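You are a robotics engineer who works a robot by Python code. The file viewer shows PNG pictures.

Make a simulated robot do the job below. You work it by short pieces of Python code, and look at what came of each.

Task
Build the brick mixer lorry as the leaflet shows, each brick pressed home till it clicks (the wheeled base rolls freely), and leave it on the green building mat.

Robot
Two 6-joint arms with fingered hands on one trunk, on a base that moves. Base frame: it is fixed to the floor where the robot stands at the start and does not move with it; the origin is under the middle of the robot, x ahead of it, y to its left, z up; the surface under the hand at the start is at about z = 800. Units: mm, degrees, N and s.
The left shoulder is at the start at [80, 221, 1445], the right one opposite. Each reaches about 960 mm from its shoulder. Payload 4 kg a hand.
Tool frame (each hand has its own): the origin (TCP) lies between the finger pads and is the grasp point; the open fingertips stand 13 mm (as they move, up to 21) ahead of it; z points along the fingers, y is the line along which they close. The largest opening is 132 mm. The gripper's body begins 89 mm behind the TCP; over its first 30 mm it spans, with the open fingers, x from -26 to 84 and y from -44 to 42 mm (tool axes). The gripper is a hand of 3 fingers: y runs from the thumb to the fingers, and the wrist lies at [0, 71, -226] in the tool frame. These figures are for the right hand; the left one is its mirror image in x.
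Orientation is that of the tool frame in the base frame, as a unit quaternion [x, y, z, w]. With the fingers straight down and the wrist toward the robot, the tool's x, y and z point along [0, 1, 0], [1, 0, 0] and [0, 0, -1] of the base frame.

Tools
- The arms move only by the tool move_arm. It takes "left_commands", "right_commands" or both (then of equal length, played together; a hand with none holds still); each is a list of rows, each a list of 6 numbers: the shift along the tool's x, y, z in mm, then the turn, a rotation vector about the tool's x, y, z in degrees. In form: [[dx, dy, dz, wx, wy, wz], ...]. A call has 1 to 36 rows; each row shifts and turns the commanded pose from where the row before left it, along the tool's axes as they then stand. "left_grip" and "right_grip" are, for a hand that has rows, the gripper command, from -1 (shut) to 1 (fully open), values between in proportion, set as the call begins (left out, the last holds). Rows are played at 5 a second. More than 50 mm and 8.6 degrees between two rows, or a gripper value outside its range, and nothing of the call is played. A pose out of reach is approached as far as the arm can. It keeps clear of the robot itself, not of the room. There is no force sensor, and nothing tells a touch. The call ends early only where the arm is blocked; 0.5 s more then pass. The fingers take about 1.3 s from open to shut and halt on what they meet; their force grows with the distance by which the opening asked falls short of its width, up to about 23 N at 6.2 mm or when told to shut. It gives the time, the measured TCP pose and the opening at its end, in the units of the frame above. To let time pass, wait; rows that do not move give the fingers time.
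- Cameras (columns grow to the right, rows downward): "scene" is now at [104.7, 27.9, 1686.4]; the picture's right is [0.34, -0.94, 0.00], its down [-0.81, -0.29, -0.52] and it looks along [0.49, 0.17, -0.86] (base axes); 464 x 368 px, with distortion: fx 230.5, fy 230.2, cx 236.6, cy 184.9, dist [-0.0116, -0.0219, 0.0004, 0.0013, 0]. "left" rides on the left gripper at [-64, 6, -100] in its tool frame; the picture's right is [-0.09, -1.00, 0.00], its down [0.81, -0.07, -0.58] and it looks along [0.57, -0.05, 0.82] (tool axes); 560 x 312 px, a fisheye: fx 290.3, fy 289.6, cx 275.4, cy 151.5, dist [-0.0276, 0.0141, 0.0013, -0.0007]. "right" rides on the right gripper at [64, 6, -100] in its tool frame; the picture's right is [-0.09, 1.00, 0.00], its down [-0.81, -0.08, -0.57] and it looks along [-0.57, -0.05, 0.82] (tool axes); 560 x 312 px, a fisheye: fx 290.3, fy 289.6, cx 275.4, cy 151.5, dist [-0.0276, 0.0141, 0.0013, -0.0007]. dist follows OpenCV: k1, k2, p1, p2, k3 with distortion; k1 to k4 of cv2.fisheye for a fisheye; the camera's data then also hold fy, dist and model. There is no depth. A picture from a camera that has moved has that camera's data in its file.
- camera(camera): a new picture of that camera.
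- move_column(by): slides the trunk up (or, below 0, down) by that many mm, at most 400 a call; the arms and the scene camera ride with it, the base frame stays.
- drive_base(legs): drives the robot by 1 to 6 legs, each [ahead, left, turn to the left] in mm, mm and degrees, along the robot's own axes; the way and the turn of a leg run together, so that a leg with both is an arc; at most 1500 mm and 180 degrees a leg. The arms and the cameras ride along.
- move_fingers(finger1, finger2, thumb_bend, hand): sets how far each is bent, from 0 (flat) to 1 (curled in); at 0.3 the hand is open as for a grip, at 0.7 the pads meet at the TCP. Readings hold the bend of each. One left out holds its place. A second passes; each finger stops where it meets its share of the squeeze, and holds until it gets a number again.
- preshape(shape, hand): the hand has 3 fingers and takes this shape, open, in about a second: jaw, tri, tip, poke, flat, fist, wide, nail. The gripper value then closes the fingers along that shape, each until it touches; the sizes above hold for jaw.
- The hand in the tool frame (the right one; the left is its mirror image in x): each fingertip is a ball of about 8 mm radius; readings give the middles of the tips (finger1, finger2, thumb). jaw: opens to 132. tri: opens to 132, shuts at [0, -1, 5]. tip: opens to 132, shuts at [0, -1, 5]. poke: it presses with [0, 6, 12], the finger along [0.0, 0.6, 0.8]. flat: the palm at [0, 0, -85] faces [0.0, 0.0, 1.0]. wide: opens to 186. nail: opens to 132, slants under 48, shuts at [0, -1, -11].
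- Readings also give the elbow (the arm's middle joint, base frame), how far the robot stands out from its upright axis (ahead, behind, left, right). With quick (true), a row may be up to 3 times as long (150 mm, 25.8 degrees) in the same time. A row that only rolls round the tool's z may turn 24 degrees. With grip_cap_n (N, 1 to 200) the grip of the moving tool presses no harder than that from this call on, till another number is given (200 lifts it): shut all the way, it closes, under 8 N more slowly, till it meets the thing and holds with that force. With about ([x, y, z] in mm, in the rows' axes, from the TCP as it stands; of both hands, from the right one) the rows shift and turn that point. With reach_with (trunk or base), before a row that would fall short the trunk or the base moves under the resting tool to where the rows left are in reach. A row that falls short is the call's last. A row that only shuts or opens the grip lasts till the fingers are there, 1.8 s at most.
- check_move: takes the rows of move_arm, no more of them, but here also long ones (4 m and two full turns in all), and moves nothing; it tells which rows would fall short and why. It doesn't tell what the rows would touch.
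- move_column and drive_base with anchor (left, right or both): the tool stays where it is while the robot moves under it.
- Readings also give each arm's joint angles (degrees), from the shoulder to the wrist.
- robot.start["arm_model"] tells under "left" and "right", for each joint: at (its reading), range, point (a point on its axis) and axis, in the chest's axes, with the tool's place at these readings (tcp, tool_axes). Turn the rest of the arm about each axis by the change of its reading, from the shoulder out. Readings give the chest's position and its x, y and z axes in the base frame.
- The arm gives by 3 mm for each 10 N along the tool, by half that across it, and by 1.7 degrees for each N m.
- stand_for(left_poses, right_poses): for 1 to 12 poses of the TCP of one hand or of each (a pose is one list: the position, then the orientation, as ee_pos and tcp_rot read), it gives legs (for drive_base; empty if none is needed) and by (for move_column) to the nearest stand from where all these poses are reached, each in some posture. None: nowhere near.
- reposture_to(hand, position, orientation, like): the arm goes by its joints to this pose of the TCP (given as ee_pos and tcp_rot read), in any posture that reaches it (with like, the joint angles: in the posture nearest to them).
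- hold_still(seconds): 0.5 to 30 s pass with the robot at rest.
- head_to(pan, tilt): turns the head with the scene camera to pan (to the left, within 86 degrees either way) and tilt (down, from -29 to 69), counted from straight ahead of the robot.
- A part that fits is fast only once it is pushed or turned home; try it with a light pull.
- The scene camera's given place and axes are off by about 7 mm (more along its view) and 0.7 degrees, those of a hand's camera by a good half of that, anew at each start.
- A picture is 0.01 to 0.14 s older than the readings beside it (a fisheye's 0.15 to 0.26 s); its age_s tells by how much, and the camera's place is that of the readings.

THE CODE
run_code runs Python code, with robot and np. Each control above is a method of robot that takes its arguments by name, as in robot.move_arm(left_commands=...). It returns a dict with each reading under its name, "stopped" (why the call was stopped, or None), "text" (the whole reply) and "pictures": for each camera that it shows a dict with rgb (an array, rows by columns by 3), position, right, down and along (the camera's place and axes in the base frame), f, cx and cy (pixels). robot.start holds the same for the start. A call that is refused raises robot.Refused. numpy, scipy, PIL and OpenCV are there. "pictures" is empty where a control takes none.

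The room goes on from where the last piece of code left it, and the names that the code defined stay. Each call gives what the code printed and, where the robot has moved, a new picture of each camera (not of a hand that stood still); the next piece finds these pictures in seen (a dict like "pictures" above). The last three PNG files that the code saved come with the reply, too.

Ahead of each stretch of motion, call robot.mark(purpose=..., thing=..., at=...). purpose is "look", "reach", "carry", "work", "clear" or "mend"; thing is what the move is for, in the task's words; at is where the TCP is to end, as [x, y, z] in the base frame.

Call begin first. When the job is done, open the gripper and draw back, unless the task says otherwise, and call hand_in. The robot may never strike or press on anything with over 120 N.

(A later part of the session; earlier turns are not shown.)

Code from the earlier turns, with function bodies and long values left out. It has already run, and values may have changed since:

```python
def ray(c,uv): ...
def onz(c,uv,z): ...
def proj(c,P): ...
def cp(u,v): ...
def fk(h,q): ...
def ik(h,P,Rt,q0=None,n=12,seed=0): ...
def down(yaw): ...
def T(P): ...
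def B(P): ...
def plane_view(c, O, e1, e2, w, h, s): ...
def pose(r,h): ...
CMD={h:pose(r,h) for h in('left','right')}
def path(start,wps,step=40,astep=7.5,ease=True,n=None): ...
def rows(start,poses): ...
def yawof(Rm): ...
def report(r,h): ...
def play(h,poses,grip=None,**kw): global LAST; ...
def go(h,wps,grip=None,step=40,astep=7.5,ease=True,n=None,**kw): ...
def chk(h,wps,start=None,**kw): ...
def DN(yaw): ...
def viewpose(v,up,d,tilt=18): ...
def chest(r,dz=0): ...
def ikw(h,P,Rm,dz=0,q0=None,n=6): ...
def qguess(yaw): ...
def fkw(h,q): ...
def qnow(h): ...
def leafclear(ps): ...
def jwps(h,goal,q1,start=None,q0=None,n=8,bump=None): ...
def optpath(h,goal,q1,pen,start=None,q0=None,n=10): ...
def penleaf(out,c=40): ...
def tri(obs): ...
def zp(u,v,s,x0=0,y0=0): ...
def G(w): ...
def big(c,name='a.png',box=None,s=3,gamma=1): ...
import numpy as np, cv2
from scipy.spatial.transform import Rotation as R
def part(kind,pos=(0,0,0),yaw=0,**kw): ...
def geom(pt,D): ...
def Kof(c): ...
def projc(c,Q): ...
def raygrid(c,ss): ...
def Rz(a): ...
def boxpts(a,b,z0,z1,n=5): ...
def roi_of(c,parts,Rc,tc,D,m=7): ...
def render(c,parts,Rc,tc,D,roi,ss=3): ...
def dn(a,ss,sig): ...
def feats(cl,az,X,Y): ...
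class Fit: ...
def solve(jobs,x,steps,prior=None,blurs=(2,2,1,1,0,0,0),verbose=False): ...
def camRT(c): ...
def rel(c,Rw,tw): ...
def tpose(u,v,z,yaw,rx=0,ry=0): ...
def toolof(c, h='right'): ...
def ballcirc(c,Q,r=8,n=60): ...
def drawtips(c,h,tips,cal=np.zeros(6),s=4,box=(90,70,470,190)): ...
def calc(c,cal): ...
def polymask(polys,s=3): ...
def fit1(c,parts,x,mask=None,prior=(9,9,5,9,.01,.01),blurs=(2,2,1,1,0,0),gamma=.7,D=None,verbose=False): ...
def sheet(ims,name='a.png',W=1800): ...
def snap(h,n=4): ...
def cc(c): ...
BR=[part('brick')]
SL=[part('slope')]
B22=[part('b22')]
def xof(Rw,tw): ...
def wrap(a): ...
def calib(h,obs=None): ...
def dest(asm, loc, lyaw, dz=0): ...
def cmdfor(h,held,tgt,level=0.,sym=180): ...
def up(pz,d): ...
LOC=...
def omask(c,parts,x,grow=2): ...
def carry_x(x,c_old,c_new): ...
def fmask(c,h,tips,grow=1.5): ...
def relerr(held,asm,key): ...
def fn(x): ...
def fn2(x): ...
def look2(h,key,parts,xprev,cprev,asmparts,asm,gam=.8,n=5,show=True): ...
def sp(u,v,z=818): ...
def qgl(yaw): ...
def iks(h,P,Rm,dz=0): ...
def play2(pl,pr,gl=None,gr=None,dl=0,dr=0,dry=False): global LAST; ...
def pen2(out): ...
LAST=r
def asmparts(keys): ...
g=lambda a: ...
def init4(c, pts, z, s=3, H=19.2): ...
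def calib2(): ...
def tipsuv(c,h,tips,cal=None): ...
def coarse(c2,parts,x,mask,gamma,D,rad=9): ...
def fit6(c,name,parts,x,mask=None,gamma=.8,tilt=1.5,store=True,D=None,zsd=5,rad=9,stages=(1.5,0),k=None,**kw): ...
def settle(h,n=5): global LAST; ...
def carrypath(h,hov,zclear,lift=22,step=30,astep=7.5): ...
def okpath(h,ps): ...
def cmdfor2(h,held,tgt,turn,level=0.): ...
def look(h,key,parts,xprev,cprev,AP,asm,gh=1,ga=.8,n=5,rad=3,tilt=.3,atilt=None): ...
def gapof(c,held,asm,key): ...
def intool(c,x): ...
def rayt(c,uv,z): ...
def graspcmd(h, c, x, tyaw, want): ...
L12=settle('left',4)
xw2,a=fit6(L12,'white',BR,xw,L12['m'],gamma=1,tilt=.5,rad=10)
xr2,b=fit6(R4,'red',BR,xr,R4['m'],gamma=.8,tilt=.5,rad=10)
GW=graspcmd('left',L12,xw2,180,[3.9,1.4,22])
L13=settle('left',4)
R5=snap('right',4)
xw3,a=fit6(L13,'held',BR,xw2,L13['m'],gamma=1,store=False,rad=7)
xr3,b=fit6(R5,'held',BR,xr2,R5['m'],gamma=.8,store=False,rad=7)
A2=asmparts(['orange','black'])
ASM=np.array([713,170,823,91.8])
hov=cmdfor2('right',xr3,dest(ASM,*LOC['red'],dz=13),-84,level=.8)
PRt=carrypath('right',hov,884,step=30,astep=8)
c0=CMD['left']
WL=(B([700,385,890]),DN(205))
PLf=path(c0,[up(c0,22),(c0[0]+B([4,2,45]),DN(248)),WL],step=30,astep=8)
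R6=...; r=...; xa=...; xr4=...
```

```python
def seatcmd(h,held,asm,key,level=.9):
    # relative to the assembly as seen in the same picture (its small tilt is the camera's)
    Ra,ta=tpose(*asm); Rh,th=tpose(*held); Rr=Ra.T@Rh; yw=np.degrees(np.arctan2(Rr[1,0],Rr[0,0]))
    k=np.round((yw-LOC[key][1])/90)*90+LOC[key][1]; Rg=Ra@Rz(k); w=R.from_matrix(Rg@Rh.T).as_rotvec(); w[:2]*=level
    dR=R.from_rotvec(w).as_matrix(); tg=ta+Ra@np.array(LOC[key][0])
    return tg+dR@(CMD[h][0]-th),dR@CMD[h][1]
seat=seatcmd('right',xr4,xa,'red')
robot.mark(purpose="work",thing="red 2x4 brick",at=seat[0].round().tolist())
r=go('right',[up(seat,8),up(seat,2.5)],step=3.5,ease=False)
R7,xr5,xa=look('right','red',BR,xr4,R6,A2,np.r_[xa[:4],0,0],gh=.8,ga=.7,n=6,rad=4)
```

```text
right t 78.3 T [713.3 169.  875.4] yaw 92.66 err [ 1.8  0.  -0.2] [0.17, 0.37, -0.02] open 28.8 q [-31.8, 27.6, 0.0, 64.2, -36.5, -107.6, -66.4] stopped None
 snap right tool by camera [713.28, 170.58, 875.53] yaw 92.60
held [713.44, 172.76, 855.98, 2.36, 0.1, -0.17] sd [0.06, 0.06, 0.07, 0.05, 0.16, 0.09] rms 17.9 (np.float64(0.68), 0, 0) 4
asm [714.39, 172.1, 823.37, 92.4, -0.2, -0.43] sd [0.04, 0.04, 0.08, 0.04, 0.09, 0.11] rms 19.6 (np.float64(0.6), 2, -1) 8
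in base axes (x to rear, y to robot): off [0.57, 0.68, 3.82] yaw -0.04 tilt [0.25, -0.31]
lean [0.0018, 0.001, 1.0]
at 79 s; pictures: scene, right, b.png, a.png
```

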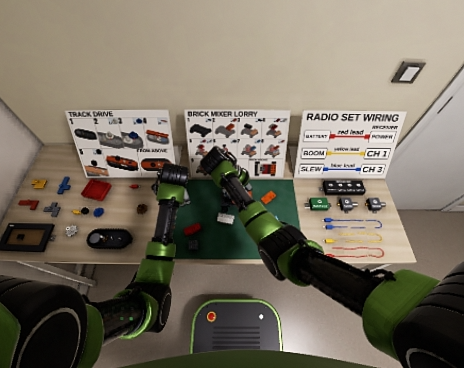

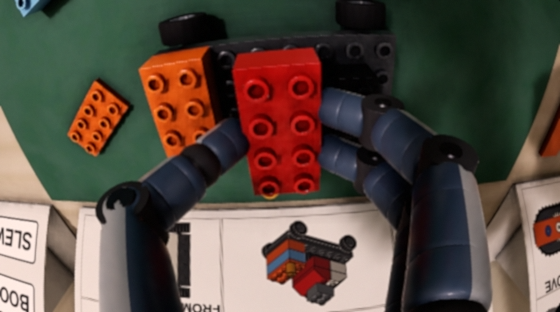

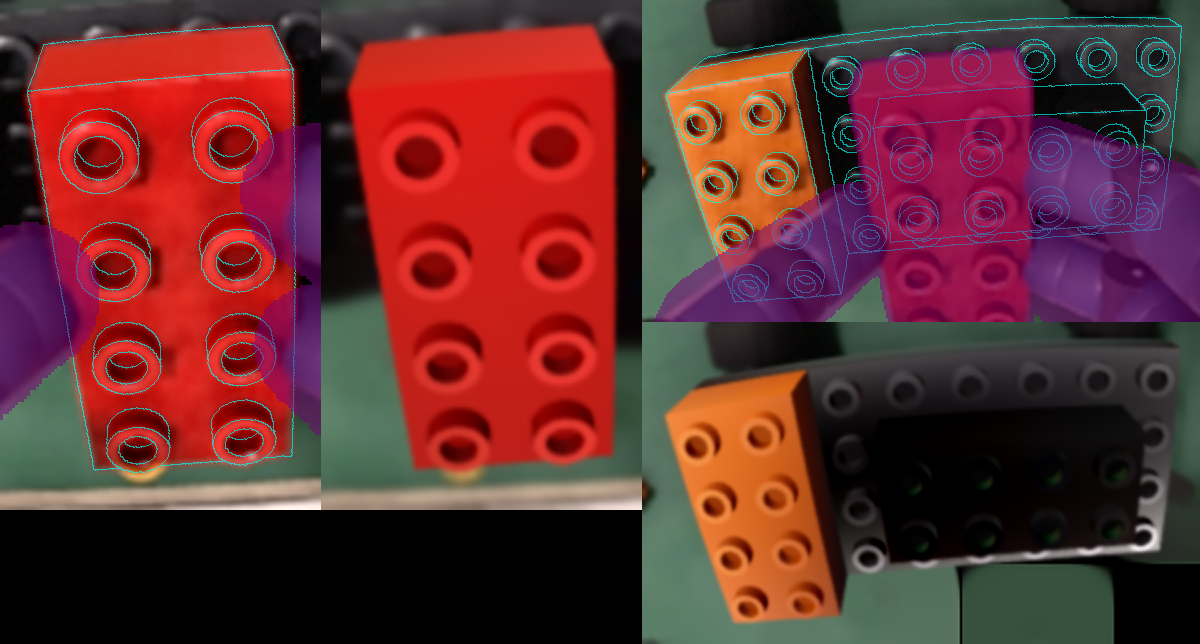

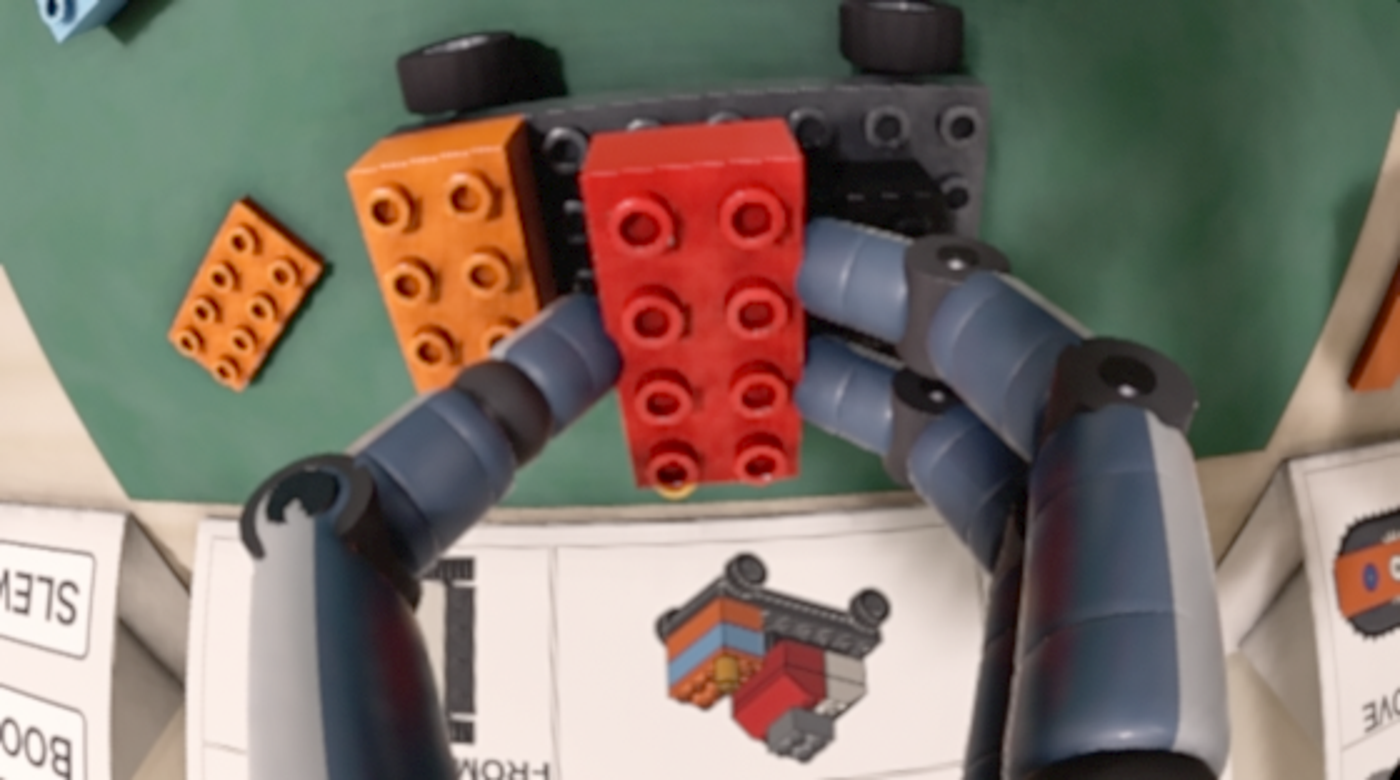

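```python
seat=up(seat,[.5,-.5,0])
r=go('right',[up(seat,1),up(seat,[-1,-1.5,-13])],step=2.8,ease=False); print(r['right_fingertips'])
R8,xr6,xa=look('right','red',BR,xr5,R7,A2,np.r_[xa[:4],0,0],gh=.8,ga=.7,n=6,rad=5); gapof(R8,xr6,xa,'red'); print(intool(R8,xr6))
```

```text
right t 80.3 T [712.6 170.1 873.3] yaw 92.69 err [ 1.6  3.1 13.2] [0.59, -0.35, -0.01] open 30.8 q [-31.6, 27.6, 0.0, 63.3, -36.2, -106.3, -65.6] stopped None
[[11.6, 22.6, 4.1], [-11.4, 22.6, 3.4], [0.0, -18.9, 1.8]]
 snap right tool by camera [712.7, 170.19, 871.97] yaw 92.73
held [712.66, 173.87, 856.03, 2.6, 1.11, -0.01] sd [0.05, 0.06, 0.07, 0.05, 0.17, 0.09] rms 18.0 (np.float64(0.6), 3, 5) 5
asm [713.58, 173.2, 823.66, 92.46, -0.1, -0.52] sd [0.04, 0.03, 0.07, 0.04, 0.08, 0.1] rms 19.1 (np.float64(0.62), 2, -2) 6
in base axes (x to rear, y to robot): off [0.64, 0.6, 3.57] yaw 0.14 tilt [0.46, -1.23]
lean [-0.0006, 0.0005, 1.0]
gap with the depth bias taken out 2.79 rest [0.65, 0.04]
[ 0.7  3.3 16. ]
at 81 s; pictures: scene, right, b.png, a.png
```

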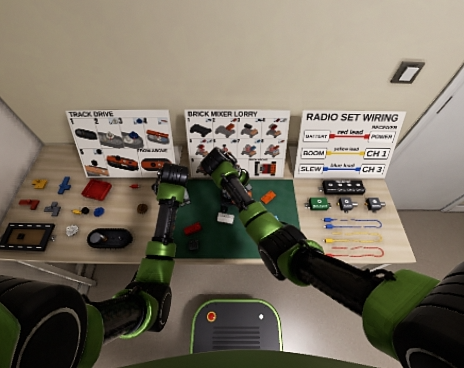

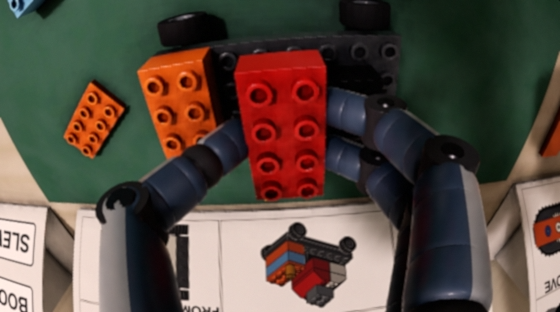

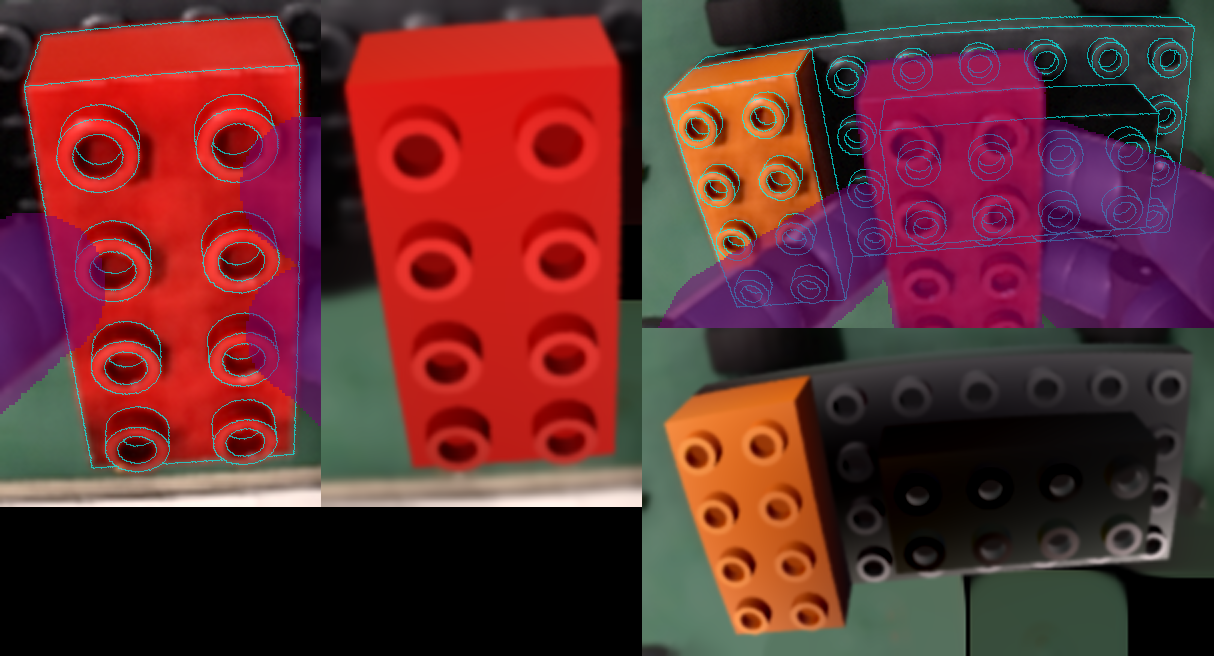

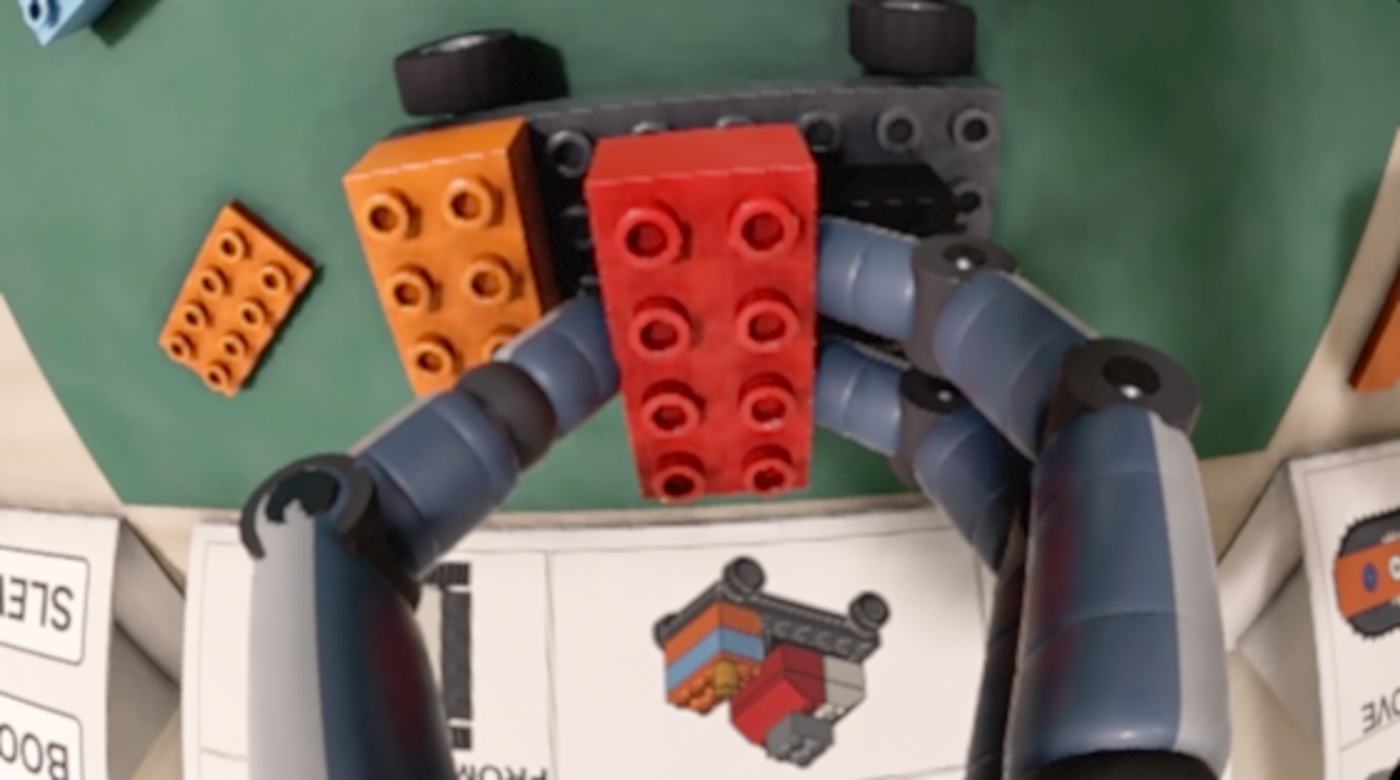

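```python
robot.mark(purpose="mend",thing="red 2x4 brick",at=up(seat,6)[0].round().tolist())
r=go('right',[up(seat,[0,0,.5])],step=7,ease=False)
r=play('right',[CMD['right']],grip=G(41))
top=(seat[0]+B([.3,1.5,6.3]),DN(92.6))
r=play('right',[top])
R9=settle('right',5)
xa,b=fit6(R9,'asm',A2,np.r_[xa[:4],0,0],R9['m']|omask(R9,BR,xr6,6),gamma=.7,tilt=.3,store=False)
xr7,a=fit6(R9,'held',BR,np.r_[dest(xa,*LOC['red'],dz=3),0,0],R9['m'],gamma=.8,store=False,rad=4); relerr(xr7,xa,'red'); gapof(R9,xr7,xa,'red'); print(intool(R9,xr7)); sheet([a,b],'b.png')
```

```text
right t 81.8 T [710.9 170.4 872.2] yaw 92.55 err [-1.1  1.8 -1.4] [0.4, 0.24, -0.13] open 29.0 q [-31.8, 27.2, 0.0, 64.2, -36.2, -107.1, -66.0] stopped None
right t 83.3 T [710.5 170.2 871.7] yaw 92.55 err [-1.5  1.7 -1.9] [0.17, 0.26, -0.14] open 40.9 q [-31.8, 27.2, 0.0, 64.0, -36.4, -107.1, -66.0] stopped None
right t 84.7 T [712.6 171.2 879.1] yaw 92.64 err [ 0.3  1.2 -0.3] [0.49, 0.54, 0.04] open 40.9 q [-31.5, 29.5, 0.0, 61.4, -36.0, -108.8, -67.7] stopped None
 snap right tool by camera [712.62, 171.05, 878.39] yaw 92.61
asm [713.19, 173.22, 823.48, 91.29, -0.29, -0.28] sd [0.05, 0.05, 0.1, 0.06, 0.11, 0.12] rms 20.0 (np.float64(0.55), 0, -3) 7
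held [712.5, 173.72, 853.47, 181.8, 1.87, -0.0] sd [0.06, 0.06, 0.08, 0.05, 0.17, 0.1] rms 17.7 (np.float64(0.62), -1, -3) 4
in base axes (x to rear, y to robot): off [0.36, 0.53, 1.2] yaw 0.51 tilt [0.23, -2.16]
gap with the depth bias taken out 0.35 rest [0.36, 0.04]
[-0.2  2.5 24.9]
at 85 s; pictures: scene, right, b.png
```

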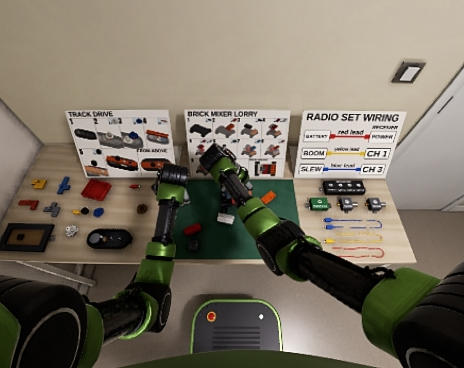

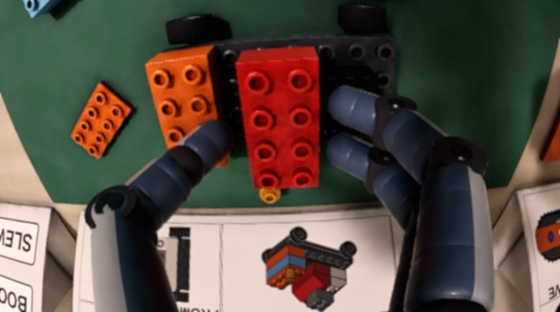

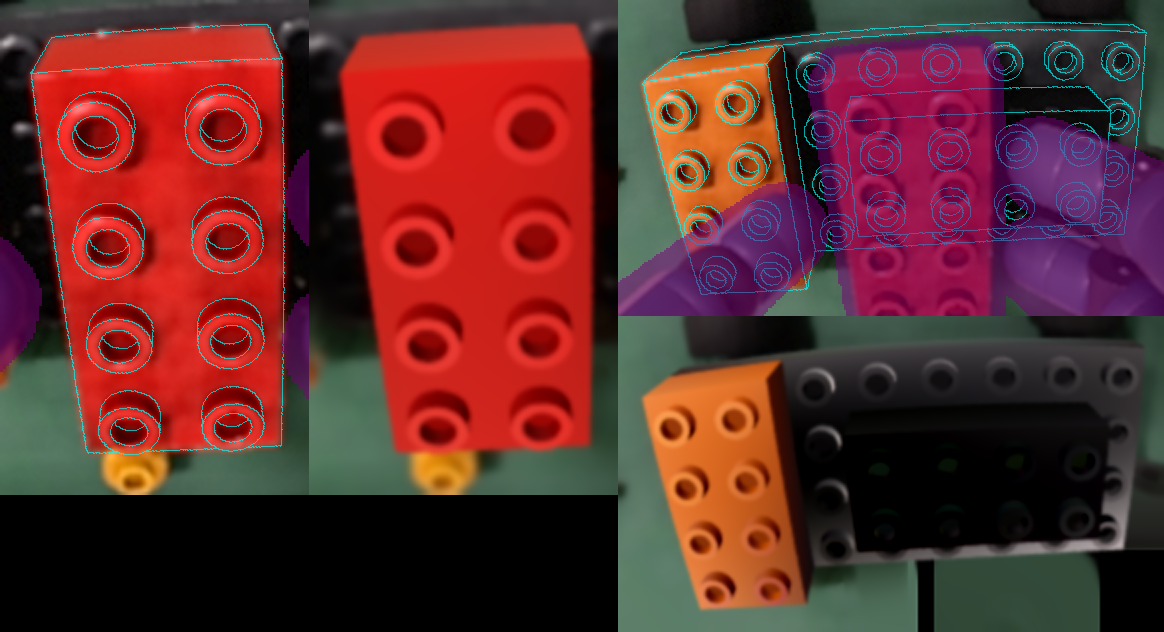

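```python
top=(top[0]+B([0,1,-2.2]),DN(91.8))
r=play('right',[top])
r=play('right',[top],grip=-1)
robot.mark(purpose="work",thing="red 2x4 brick",at=up(top,-2)[0].round().tolist())
r=go('right',[up(top,[-1.5,-1,-15])],step=3,ease=False); print(r['right_fingertips'])
R10=settle('right',6)
xa,b=fit6(R10,'asm',A2,np.r_[xa[:4],0,0],R10['m']|omask(R10,BR,xr7,6),gamma=.7,tilt=.3,store=False)
xr8,a=fit6(R10,'held',BR,np.r_[dest(xa,*LOC['red'],dz=.5),0,0],R10['m'],gamma=.8,store=False,rad=4); relerr(xr8,xa,'red'); gapof(R10,xr8,xa,'red'); print(intool(R10,xr8)); sheet([a,b],'b.png')
```

```text
right t 85.9 T [713.3 170.7 876.6] yaw 91.72 err [ 1.  -0.4 -0.6] [0.25, 0.33, -0.08] open 40.9 q [-31.5, 29.9, 0.0, 60.4, -35.7, -108.8, -66.4] stopped None
right t 87.2 T [713.  170.5 876.7] yaw 91.72 err [ 0.7 -0.5 -0.5] [0.48, 0.31, -0.08] open 30.1 q [-31.5, 29.8, 0.0, 60.5, -35.7, -108.8, -66.5] stopped None
right t 88.9 T [712.2 172.2 872.4] yaw 91.61 err [ 1.5  2.1 10.2] [0.56, -0.16, -0.19] open 30.6 q [-31.4, 30.1, 0.0, 59.2, -35.4, -107.7, -65.7] stopped None
[[12.0, 22.0, 3.9], [-11.6, 22.2, 4.6], [0.3, -20.3, 2.6]]
 snap right tool by camera [712.78, 173.22, 870.81] yaw 91.70
asm [712.12, 175.09, 822.11, 91.28, -0.32, -0.4] sd [0.04, 0.04, 0.08, 0.04, 0.08, 0.11] rms 19.0 (np.float64(0.61), 4, -4) 7
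held [711.92, 175.38, 850.79, 181.47, 0.11, -0.06] sd [0.05, 0.06, 0.07, 0.05, 0.16, 0.09] rms 17.8 (np.float64(0.66), 1, -1) 5
in base axes (x to rear, y to robot): off [0.14, -0.0, -0.12] yaw 0.19 tilt [0.34, -0.44]
gap with the depth bias taken out -0.12 rest [0.14, -0.0]
[ 0.8  2.  20. ]
at 89 s; pictures: scene, right, b.png
```

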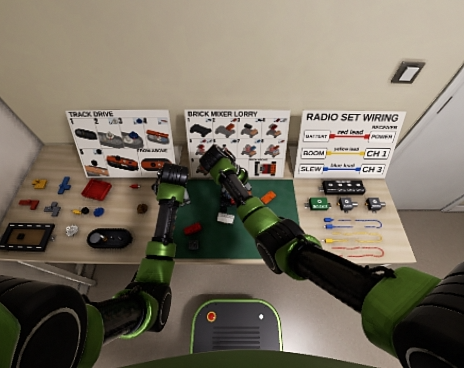

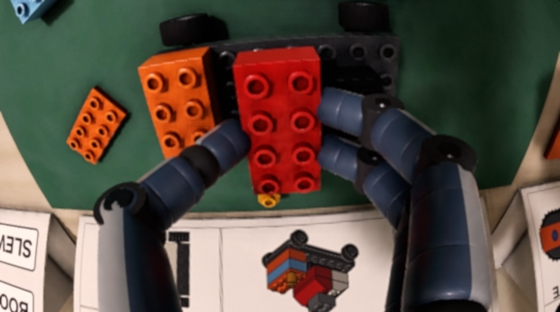

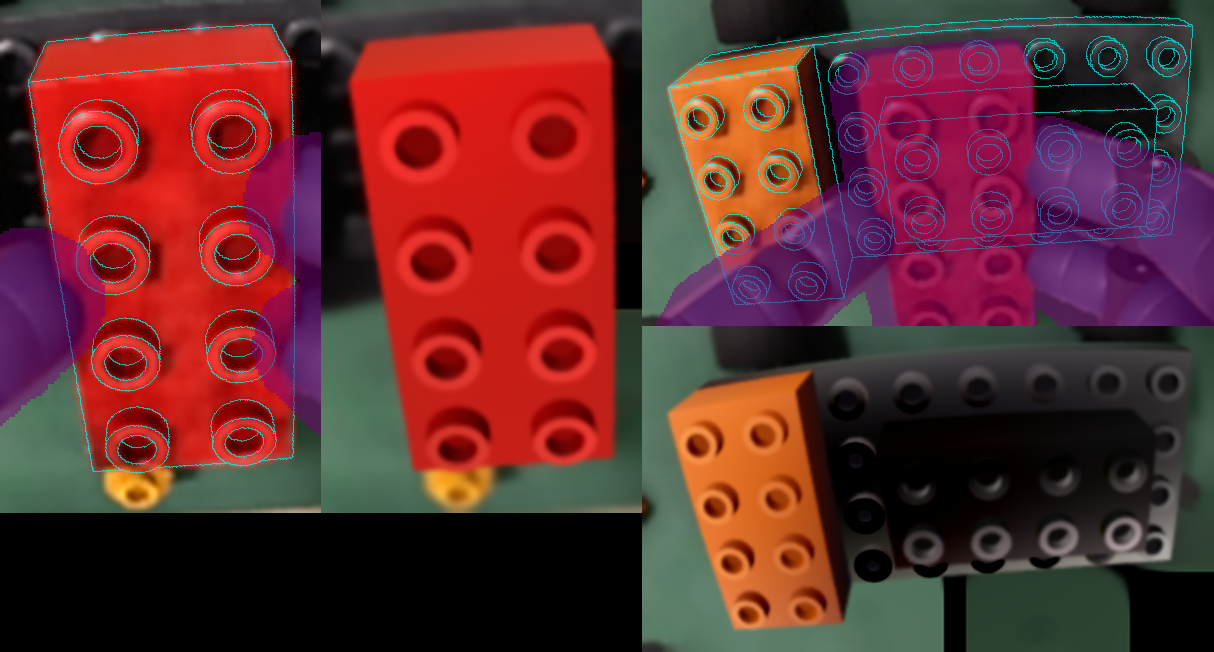

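```python
A3=asmparts(['orange','black','red'])
r=go('right',[up(top,.5)],step=7,ease=False)
R11=settle('right',5)
xa11,b=fit6(R11,'asm',A2,np.r_[xa[:2],xa[2]+3.5,xa[3],0,0],R11['m']|omask(R11,BR,carry_x(xr8,R10,R11),4),gamma=.7,tilt=1.5,store=False)
xr9,a=fit6(R11,'held',BR,carry_x(xr8,R10,R11),R11['m'],gamma=.8,store=False,rad=5); relerr(xr9,xa11,'red'); gapof(R11,xr9,xa11,'red'); sheet([a,b],'b.png')
L14=snap('left',5); L14['m']=fmask(L14,'left',LAST['left_fingertips'])
xw4,a=fit6(L14,'held',BR,carry_x(xw3,L13,L14),L14['m'],gamma=1,store=False,rad=5); print(intool(L14,xw4)); big(L14,gamma=.7)
```

```text
right t 90.5 T [711.5 171.7 876.3] yaw 91.83 err [-0.7  0.7 -1.4] [0.25, 0.33, 0.03] open 30.1 q [-31.6, 29.6, 0.0, 60.9, -35.8, -109.0, -66.5] stopped None
 snap right tool by camera [711.44, 170.76, 876.32] yaw 91.62
asm [710.98, 172.09, 825.87, 91.24, -0.86, -0.46] sd [0.05, 0.04, 0.09, 0.05, 0.09, 0.12] rms 19.0 (np.float64(0.61), -6, -1) 7
held [710.63, 172.79, 854.65, -178.45, -0.24, -0.05] sd [0.06, 0.06, 0.08, 0.05, 0.18, 0.1] rms 17.9 (np.float64(0.65), 0, -2) 4
in base axes (x to rear, y to robot): off [0.27, 0.11, -0.01] yaw 0.31 tilt [0.39, -0.63]
gap with the depth bias taken out -0.20 rest [0.27, 0.0]
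 snap left tool by camera [700.75, 385.89, 889.38] yaw -154.87
held [700.61, 381.4, 867.67, 24.86, 0.35, -0.24] sd [0.04, 0.05, 0.06, 0.09, 0.11, 0.12] rms 30.1 (np.float64(0.66), 1, 0) 4
[ 3.9  2.  21.7]
at 91 s; pictures: scene, right, b.png, a.png
```

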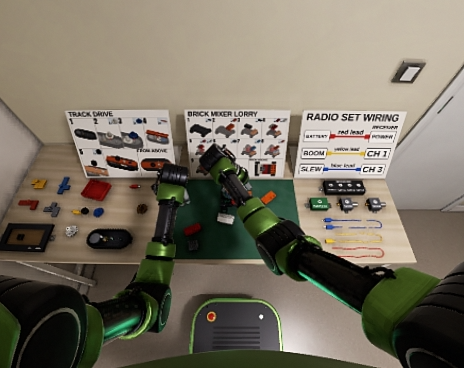

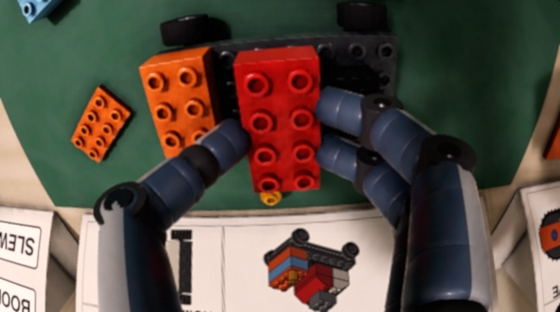

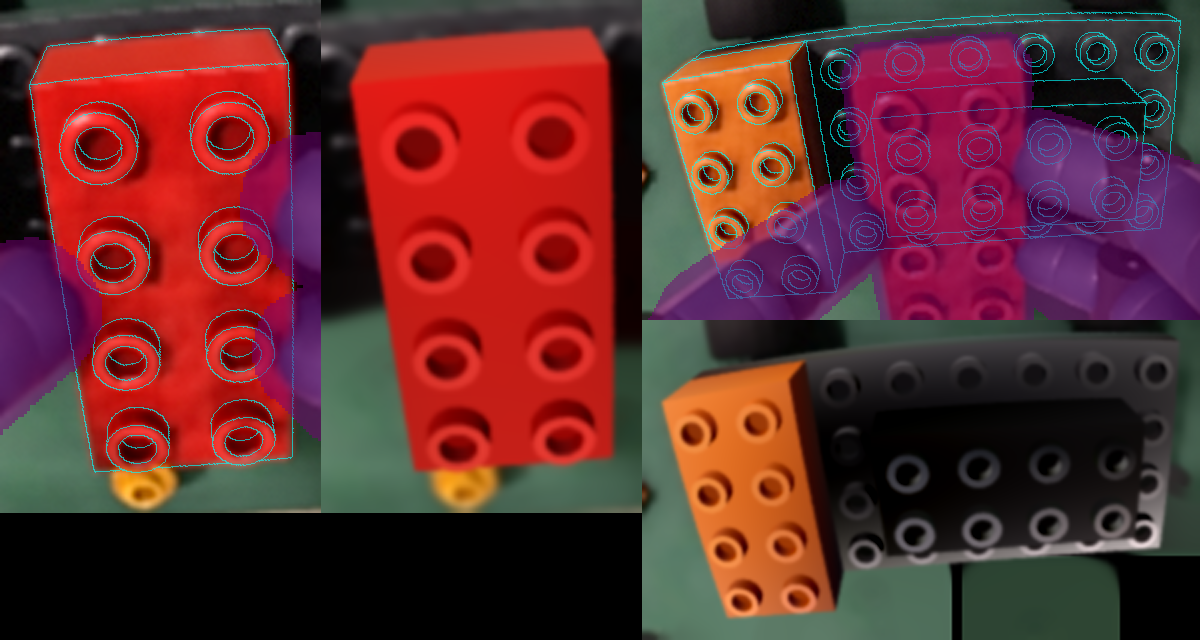

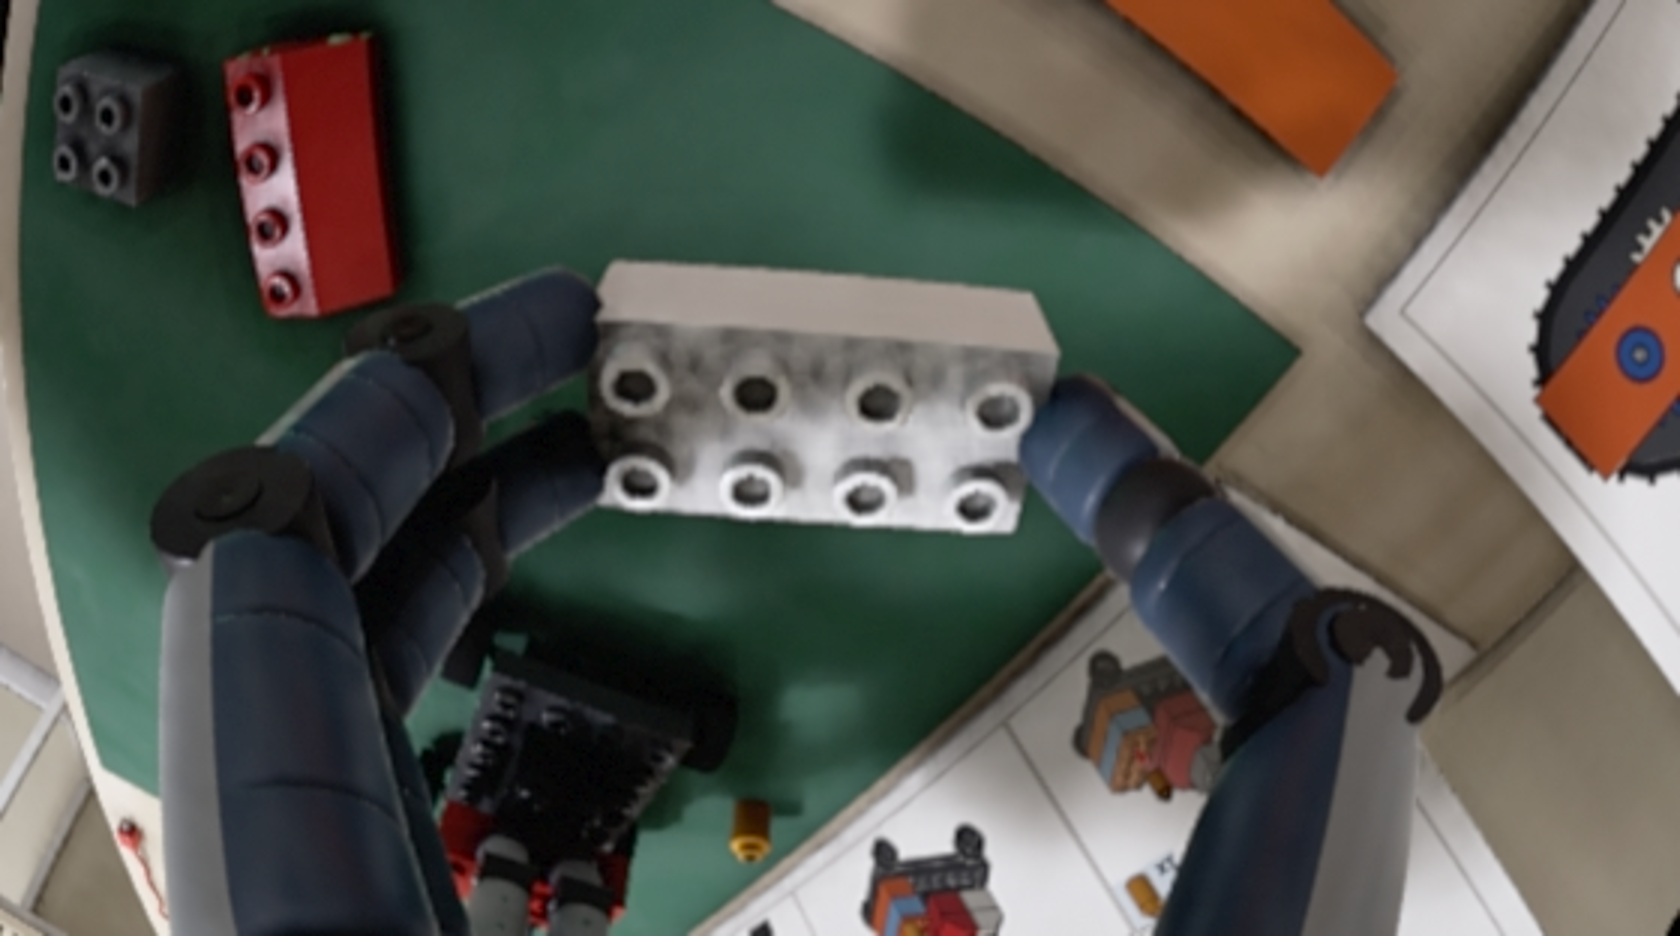

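```python
for yw in (186,190,194,199): print(yw,iks('right',B([606,13,823]),DN(yw)),iks('right',B([606,10,890]),DN(yw)))
for z in (820,860): print(iks('left',B([590,347,z]),DN(298)))
ASM=np.array([710.5,172,824,91.3])
tg=dest(ASM,np.array(LOC['white'][0])+[5,0,0],90,dz=9)
hov=cmdfor2('left',xw4,tg,-24); print(T(hov[0]),yawof(hov[1]))
WR=(B([606,8,885]),DN(189))
rest=up(top,-3)
PRt=path(rest,[up(rest,17),(rest[0]+B([-22,-35,26]),DN(110)),WR],step=30,astep=8.2)
PLf=path(CMD['left'],[(hov[0]+B([-2,30,7]),DN(184)),hov],step=28)
if okpath('left',PLf) and okpath('right',PRt):
    robot.mark(purpose="clear",thing="red 2x4 brick",at=WR[0].round().tolist())
    r=play('right',[rest]); r=play('right',[rest],grip=G(44))
    robot.mark(purpose="carry",thing="white 2x4 brick",at=up(hov,[0,-5,-9])[0].round().tolist())
    r=play2(PLf,PRt,gr=G(82),dl=len(PRt)-len(PLf))
    L15,xw5,xa=look('left','white',BR,xw4,L14,A3,ASM,gh=1,ga=.7,n=6,rad=3)
```

```text
186 None None
190 None None
194 None None
199 [ -8.2 -10.3   0.  102.9   8.6 -53.4 166.5] [ -7.7 -10.    0.  113.8   8.  -64.6 167.8]
None
None
[710.5 212.5 884.1] -178.55746505215592
7 rows; bad [] J6 min -68.0 J7 max 153.0
14 rows; bad [12, 13] J6 min -110.0 J7 max 162.0
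at 91 s; pictures: none, as the robot has not moved
```

```python
print(T(onz(cc(L14),[zp(*x,3) for x in [(225,62),(268,316),(315,314),(281,52)]],821)))
xrs,a=fit6(L14,'redS',SL,[589.5,346,802,118],L14['m'],gamma=.8,tilt=.5,rad=14,store=False)
xg,b=fit6(L14,'grey',B22,[524,337,802,2],L14['m'],gamma=.7,tilt=.5,rad=12,store=False); sheet([a,b],'b.png')
for dz in (0,40,80,120):
    print(dz,[None if q is None else q[[3,5,6]].round().tolist() for q in [iks('left',B([xrs[0],xrs[1],z]),DN(xrs[3]+180),dz) for z in (820,850,870)]+[iks('left',B([711,172,895]),DN(181),dz),iks('left',B([634,214,820]),DN(258),dz),iks('left',B([606,13,823]),DN(199),dz),iks('right',B([735,33,812]),DN(130),dz),iks('right',B([803,165,820]),DN(170),dz)]])
```

```text
[[560.2 365.9 821. ]
 [587.2 307.9 821. ]
 [600.4 314.7 821. ]
 [574.7 373.1 821. ]]
redS [587.46, 343.2, 801.14, 115.62, -0.98, -0.01] sd [0.08, 0.1, 0.14, 0.17, 0.22, 0.22] rms 19.5 (np.float64(0.56), -2, 1) 8
grey [524.09, 335.55, 803.35, 6.46, -0.31, -0.41] sd [0.13, 0.14, 0.15, 0.19, 0.25, 0.22] rms 9.0 (np.float64(0.63), -1, 2) 10
0 [None, None, None, [88.0, -66.0, -149.0], [77.0, -102.0, -74.0], [66.0, -75.0, -102.0], [70.0, -73.0, -105.0], [48.0, -49.0, -132.0]]
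40 [[80.0, -110.0, -53.0], [86.0, -115.0, -56.0], None, [82.0, -60.0, -146.0], [68.0, -96.0, -69.0], [56.0, -69.0, -97.0], [60.0, -67.0, -100.0], [33.0, -40.0, -124.0]]
80 [[71.0, -104.0, -49.0], [78.0, -109.0, -52.0], [82.0, -112.0, -54.0], [74.0, -54.0, -143.0], [57.0, -90.0, -65.0], [43.0, -62.0, -90.0], [48.0, -60.0, -94.0], None]
120 [[60.0, -97.0, -45.0], [68.0, -102.0, -48.0], [73.0, -106.0, -50.0], [65.0, -47.0, -140.0], [43.0, -82.0, -59.0], None, [26.0, -50.0, -81.0], None]
at 91 s; pictures: b.png
```

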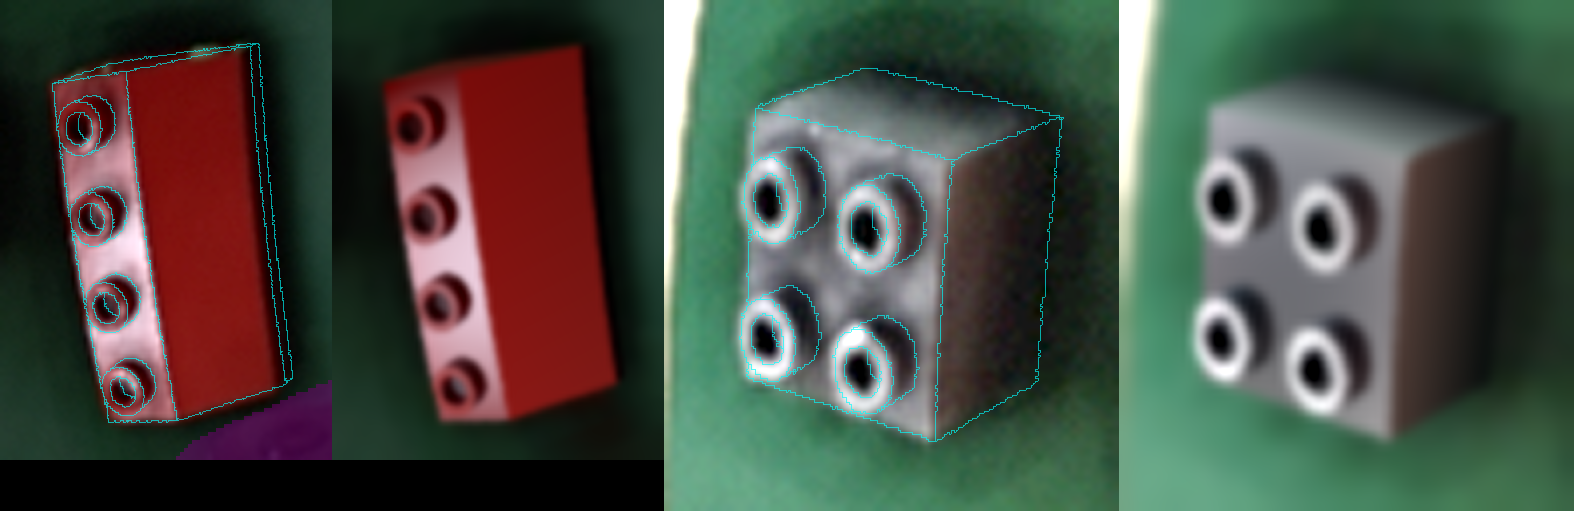

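```python
WR=(B([650,-190,900]),DN(122))
PRt=path(rest,[up(rest,17),(rest[0]+B([-8,-45,26]),DN(96)),WR],step=42,astep=8.2)
if okpath('left',PLf) and okpath('right',PRt):
    robot.mark(purpose="clear",thing="red 2x4 brick",at=WR[0].round().tolist())
    r=play('right',[rest]); r=play('right',[rest],grip=G(44))
    robot.mark(purpose="carry",thing="white 2x4 brick",at=up(hov,[0,-5,-9])[0].round().tolist())
    r=play2(PLf,PRt,dl=max(5,len(PRt)-len(PLf)))
    L15,xw5,xa=look('left','white',BR,xw4,L14,A3,ASM,gh=1,ga=.7,n=6,rad=3)
```

```text
7 rows; bad [] J6 min -68.0 J7 max 153.0
11 rows; bad [] J6 min -110.0 J7 max 134.0
right t 91.6 T [711.6 171.7 873.1] yaw 91.83 err [-0.6  0.6 -1.1] [0.25, 0.33, 0.03] open 30.1 q [-31.5, 29.7, 0.0, 60.4, -35.7, -108.7, -66.3] stopped None
right t 92.9 T [711.7 171.6 872.9] yaw 91.83 err [-0.5  0.6 -1.3] [0.25, 0.33, 0.03] open 43.9 q [-31.5, 29.7, 0.0, 60.3, -35.7, -108.6, -66.3] stopped None
left t 96.6 T [710.3 212.9 884.6] yaw -178.65 err [-0.3  0.4  0.5] [-0.06, 0.25, -0.1] open 57.4 q [-23.4, 9.9, 0.0, 91.2, -17.2, -64.8, -152.9] stopped None
right t 96.6 T [ 650.9 -191.7  897.4] yaw 121.99 err [ 0.9 -1.7 -2.6] [0.25, -0.07, -0.01] open 44.2 q [11.7, 1.6, 0.0, 103.3, -28.4, -76.7, -134.0] stopped None
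 snap left tool by camera [709.42, 214.62, 884.27] yaw -178.66
held [707.59, 210.73, 862.9, 1.19, -0.18, -0.57] sd [0.03, 0.04, 0.05, 0.06, 0.07, 0.09] rms 27.5 (np.float64(0.68), 0, 0) 4
asm [707.29, 172.63, 824.27, 91.11, 0.48, -0.12] sd [0.05, 0.07, 0.07, 0.05, 0.04, 0.07] rms 21.5 (np.float64(0.64), -6, -1) 6
in base axes (x to rear, y to robot): off [6.4, -1.13, 9.5] yaw 0.09 tilt [-0.43, 0.67]
lean [0.0022, -0.0002, 1.0]
at 97 s; pictures: scene, right, left, b.png, a.png
```

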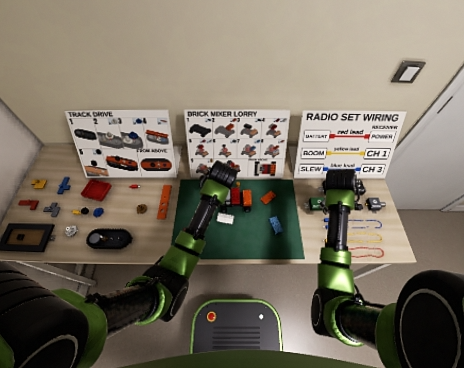

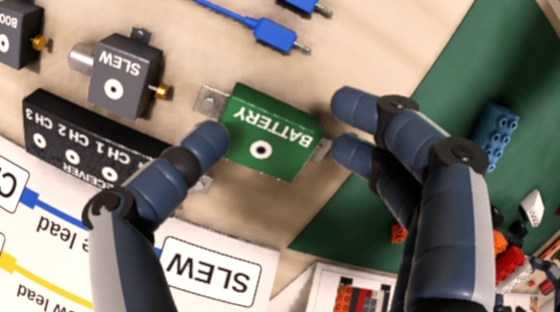

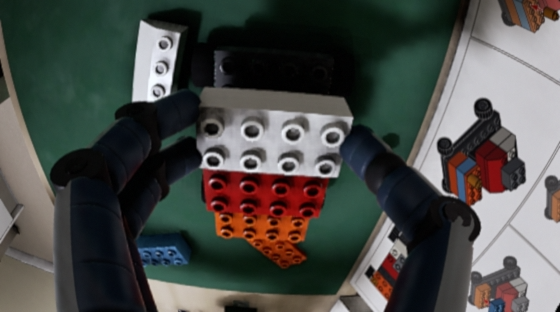

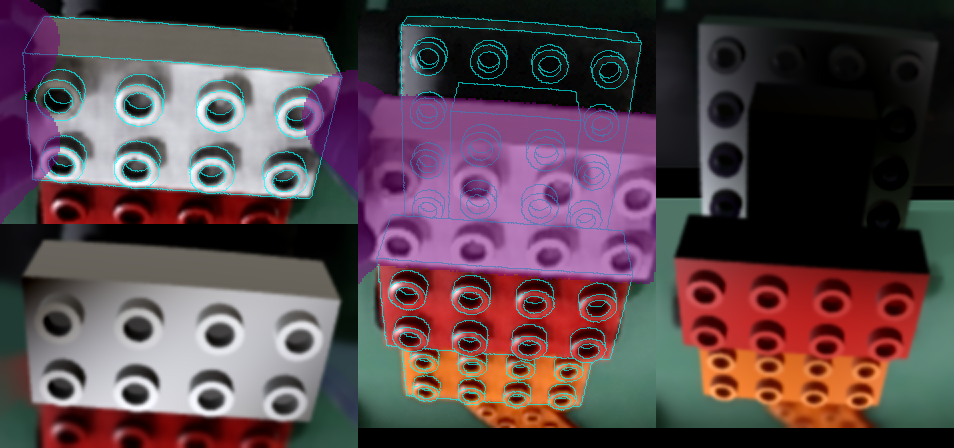

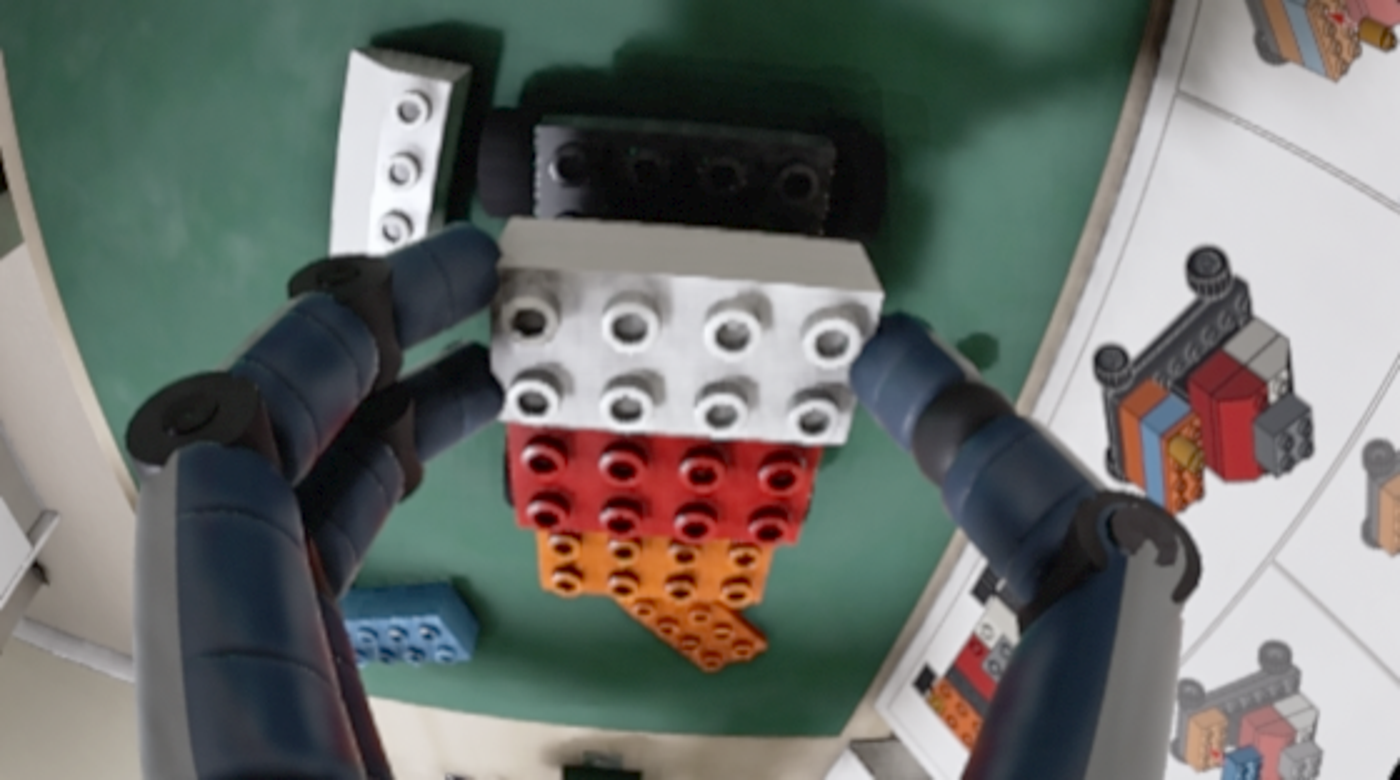

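```python
seat=seatcmd('left',xw5,xa,'white')
r=go('left',[up(seat,6.5)],step=3.5,ease=False)
L16,xw6,xa=look('left','white',BR,xw5,L15,A3,np.r_[xa[:4],0,0],gh=1,ga=.7,n=6,rad=3)
```

```text
left t 98.1 T [710.  206.5 883. ] yaw -178.65 err [0.3 0.5 1.9] [-0.1, -0.27, -0.02] open 57.4 q [-24.3, 10.4, 0.0, 90.0, -18.3, -64.8, -151.9] stopped None
 snap left tool by camera [710.84, 207.37, 882.47] yaw -178.57
held [709.01, 203.73, 861.13, 1.31, 0.38, -0.53] sd [0.03, 0.04, 0.05, 0.06, 0.07, 0.09] rms 27.8 (np.float64(0.68), 0, 0) 4
asm [708.67, 171.65, 825.25, 91.18, 0.56, -0.14] sd [0.04, 0.06, 0.06, 0.04, 0.04, 0.06] rms 21.2 (np.float64(0.6), 2, 3) 5
in base axes (x to rear, y to robot): off [0.41, -1.1, 6.77] yaw 0.13 tilt [-0.38, 0.19]
lean [0.0022, -0.0002, 1.0]
at 99 s; pictures: scene, left, b.png, a.png
```

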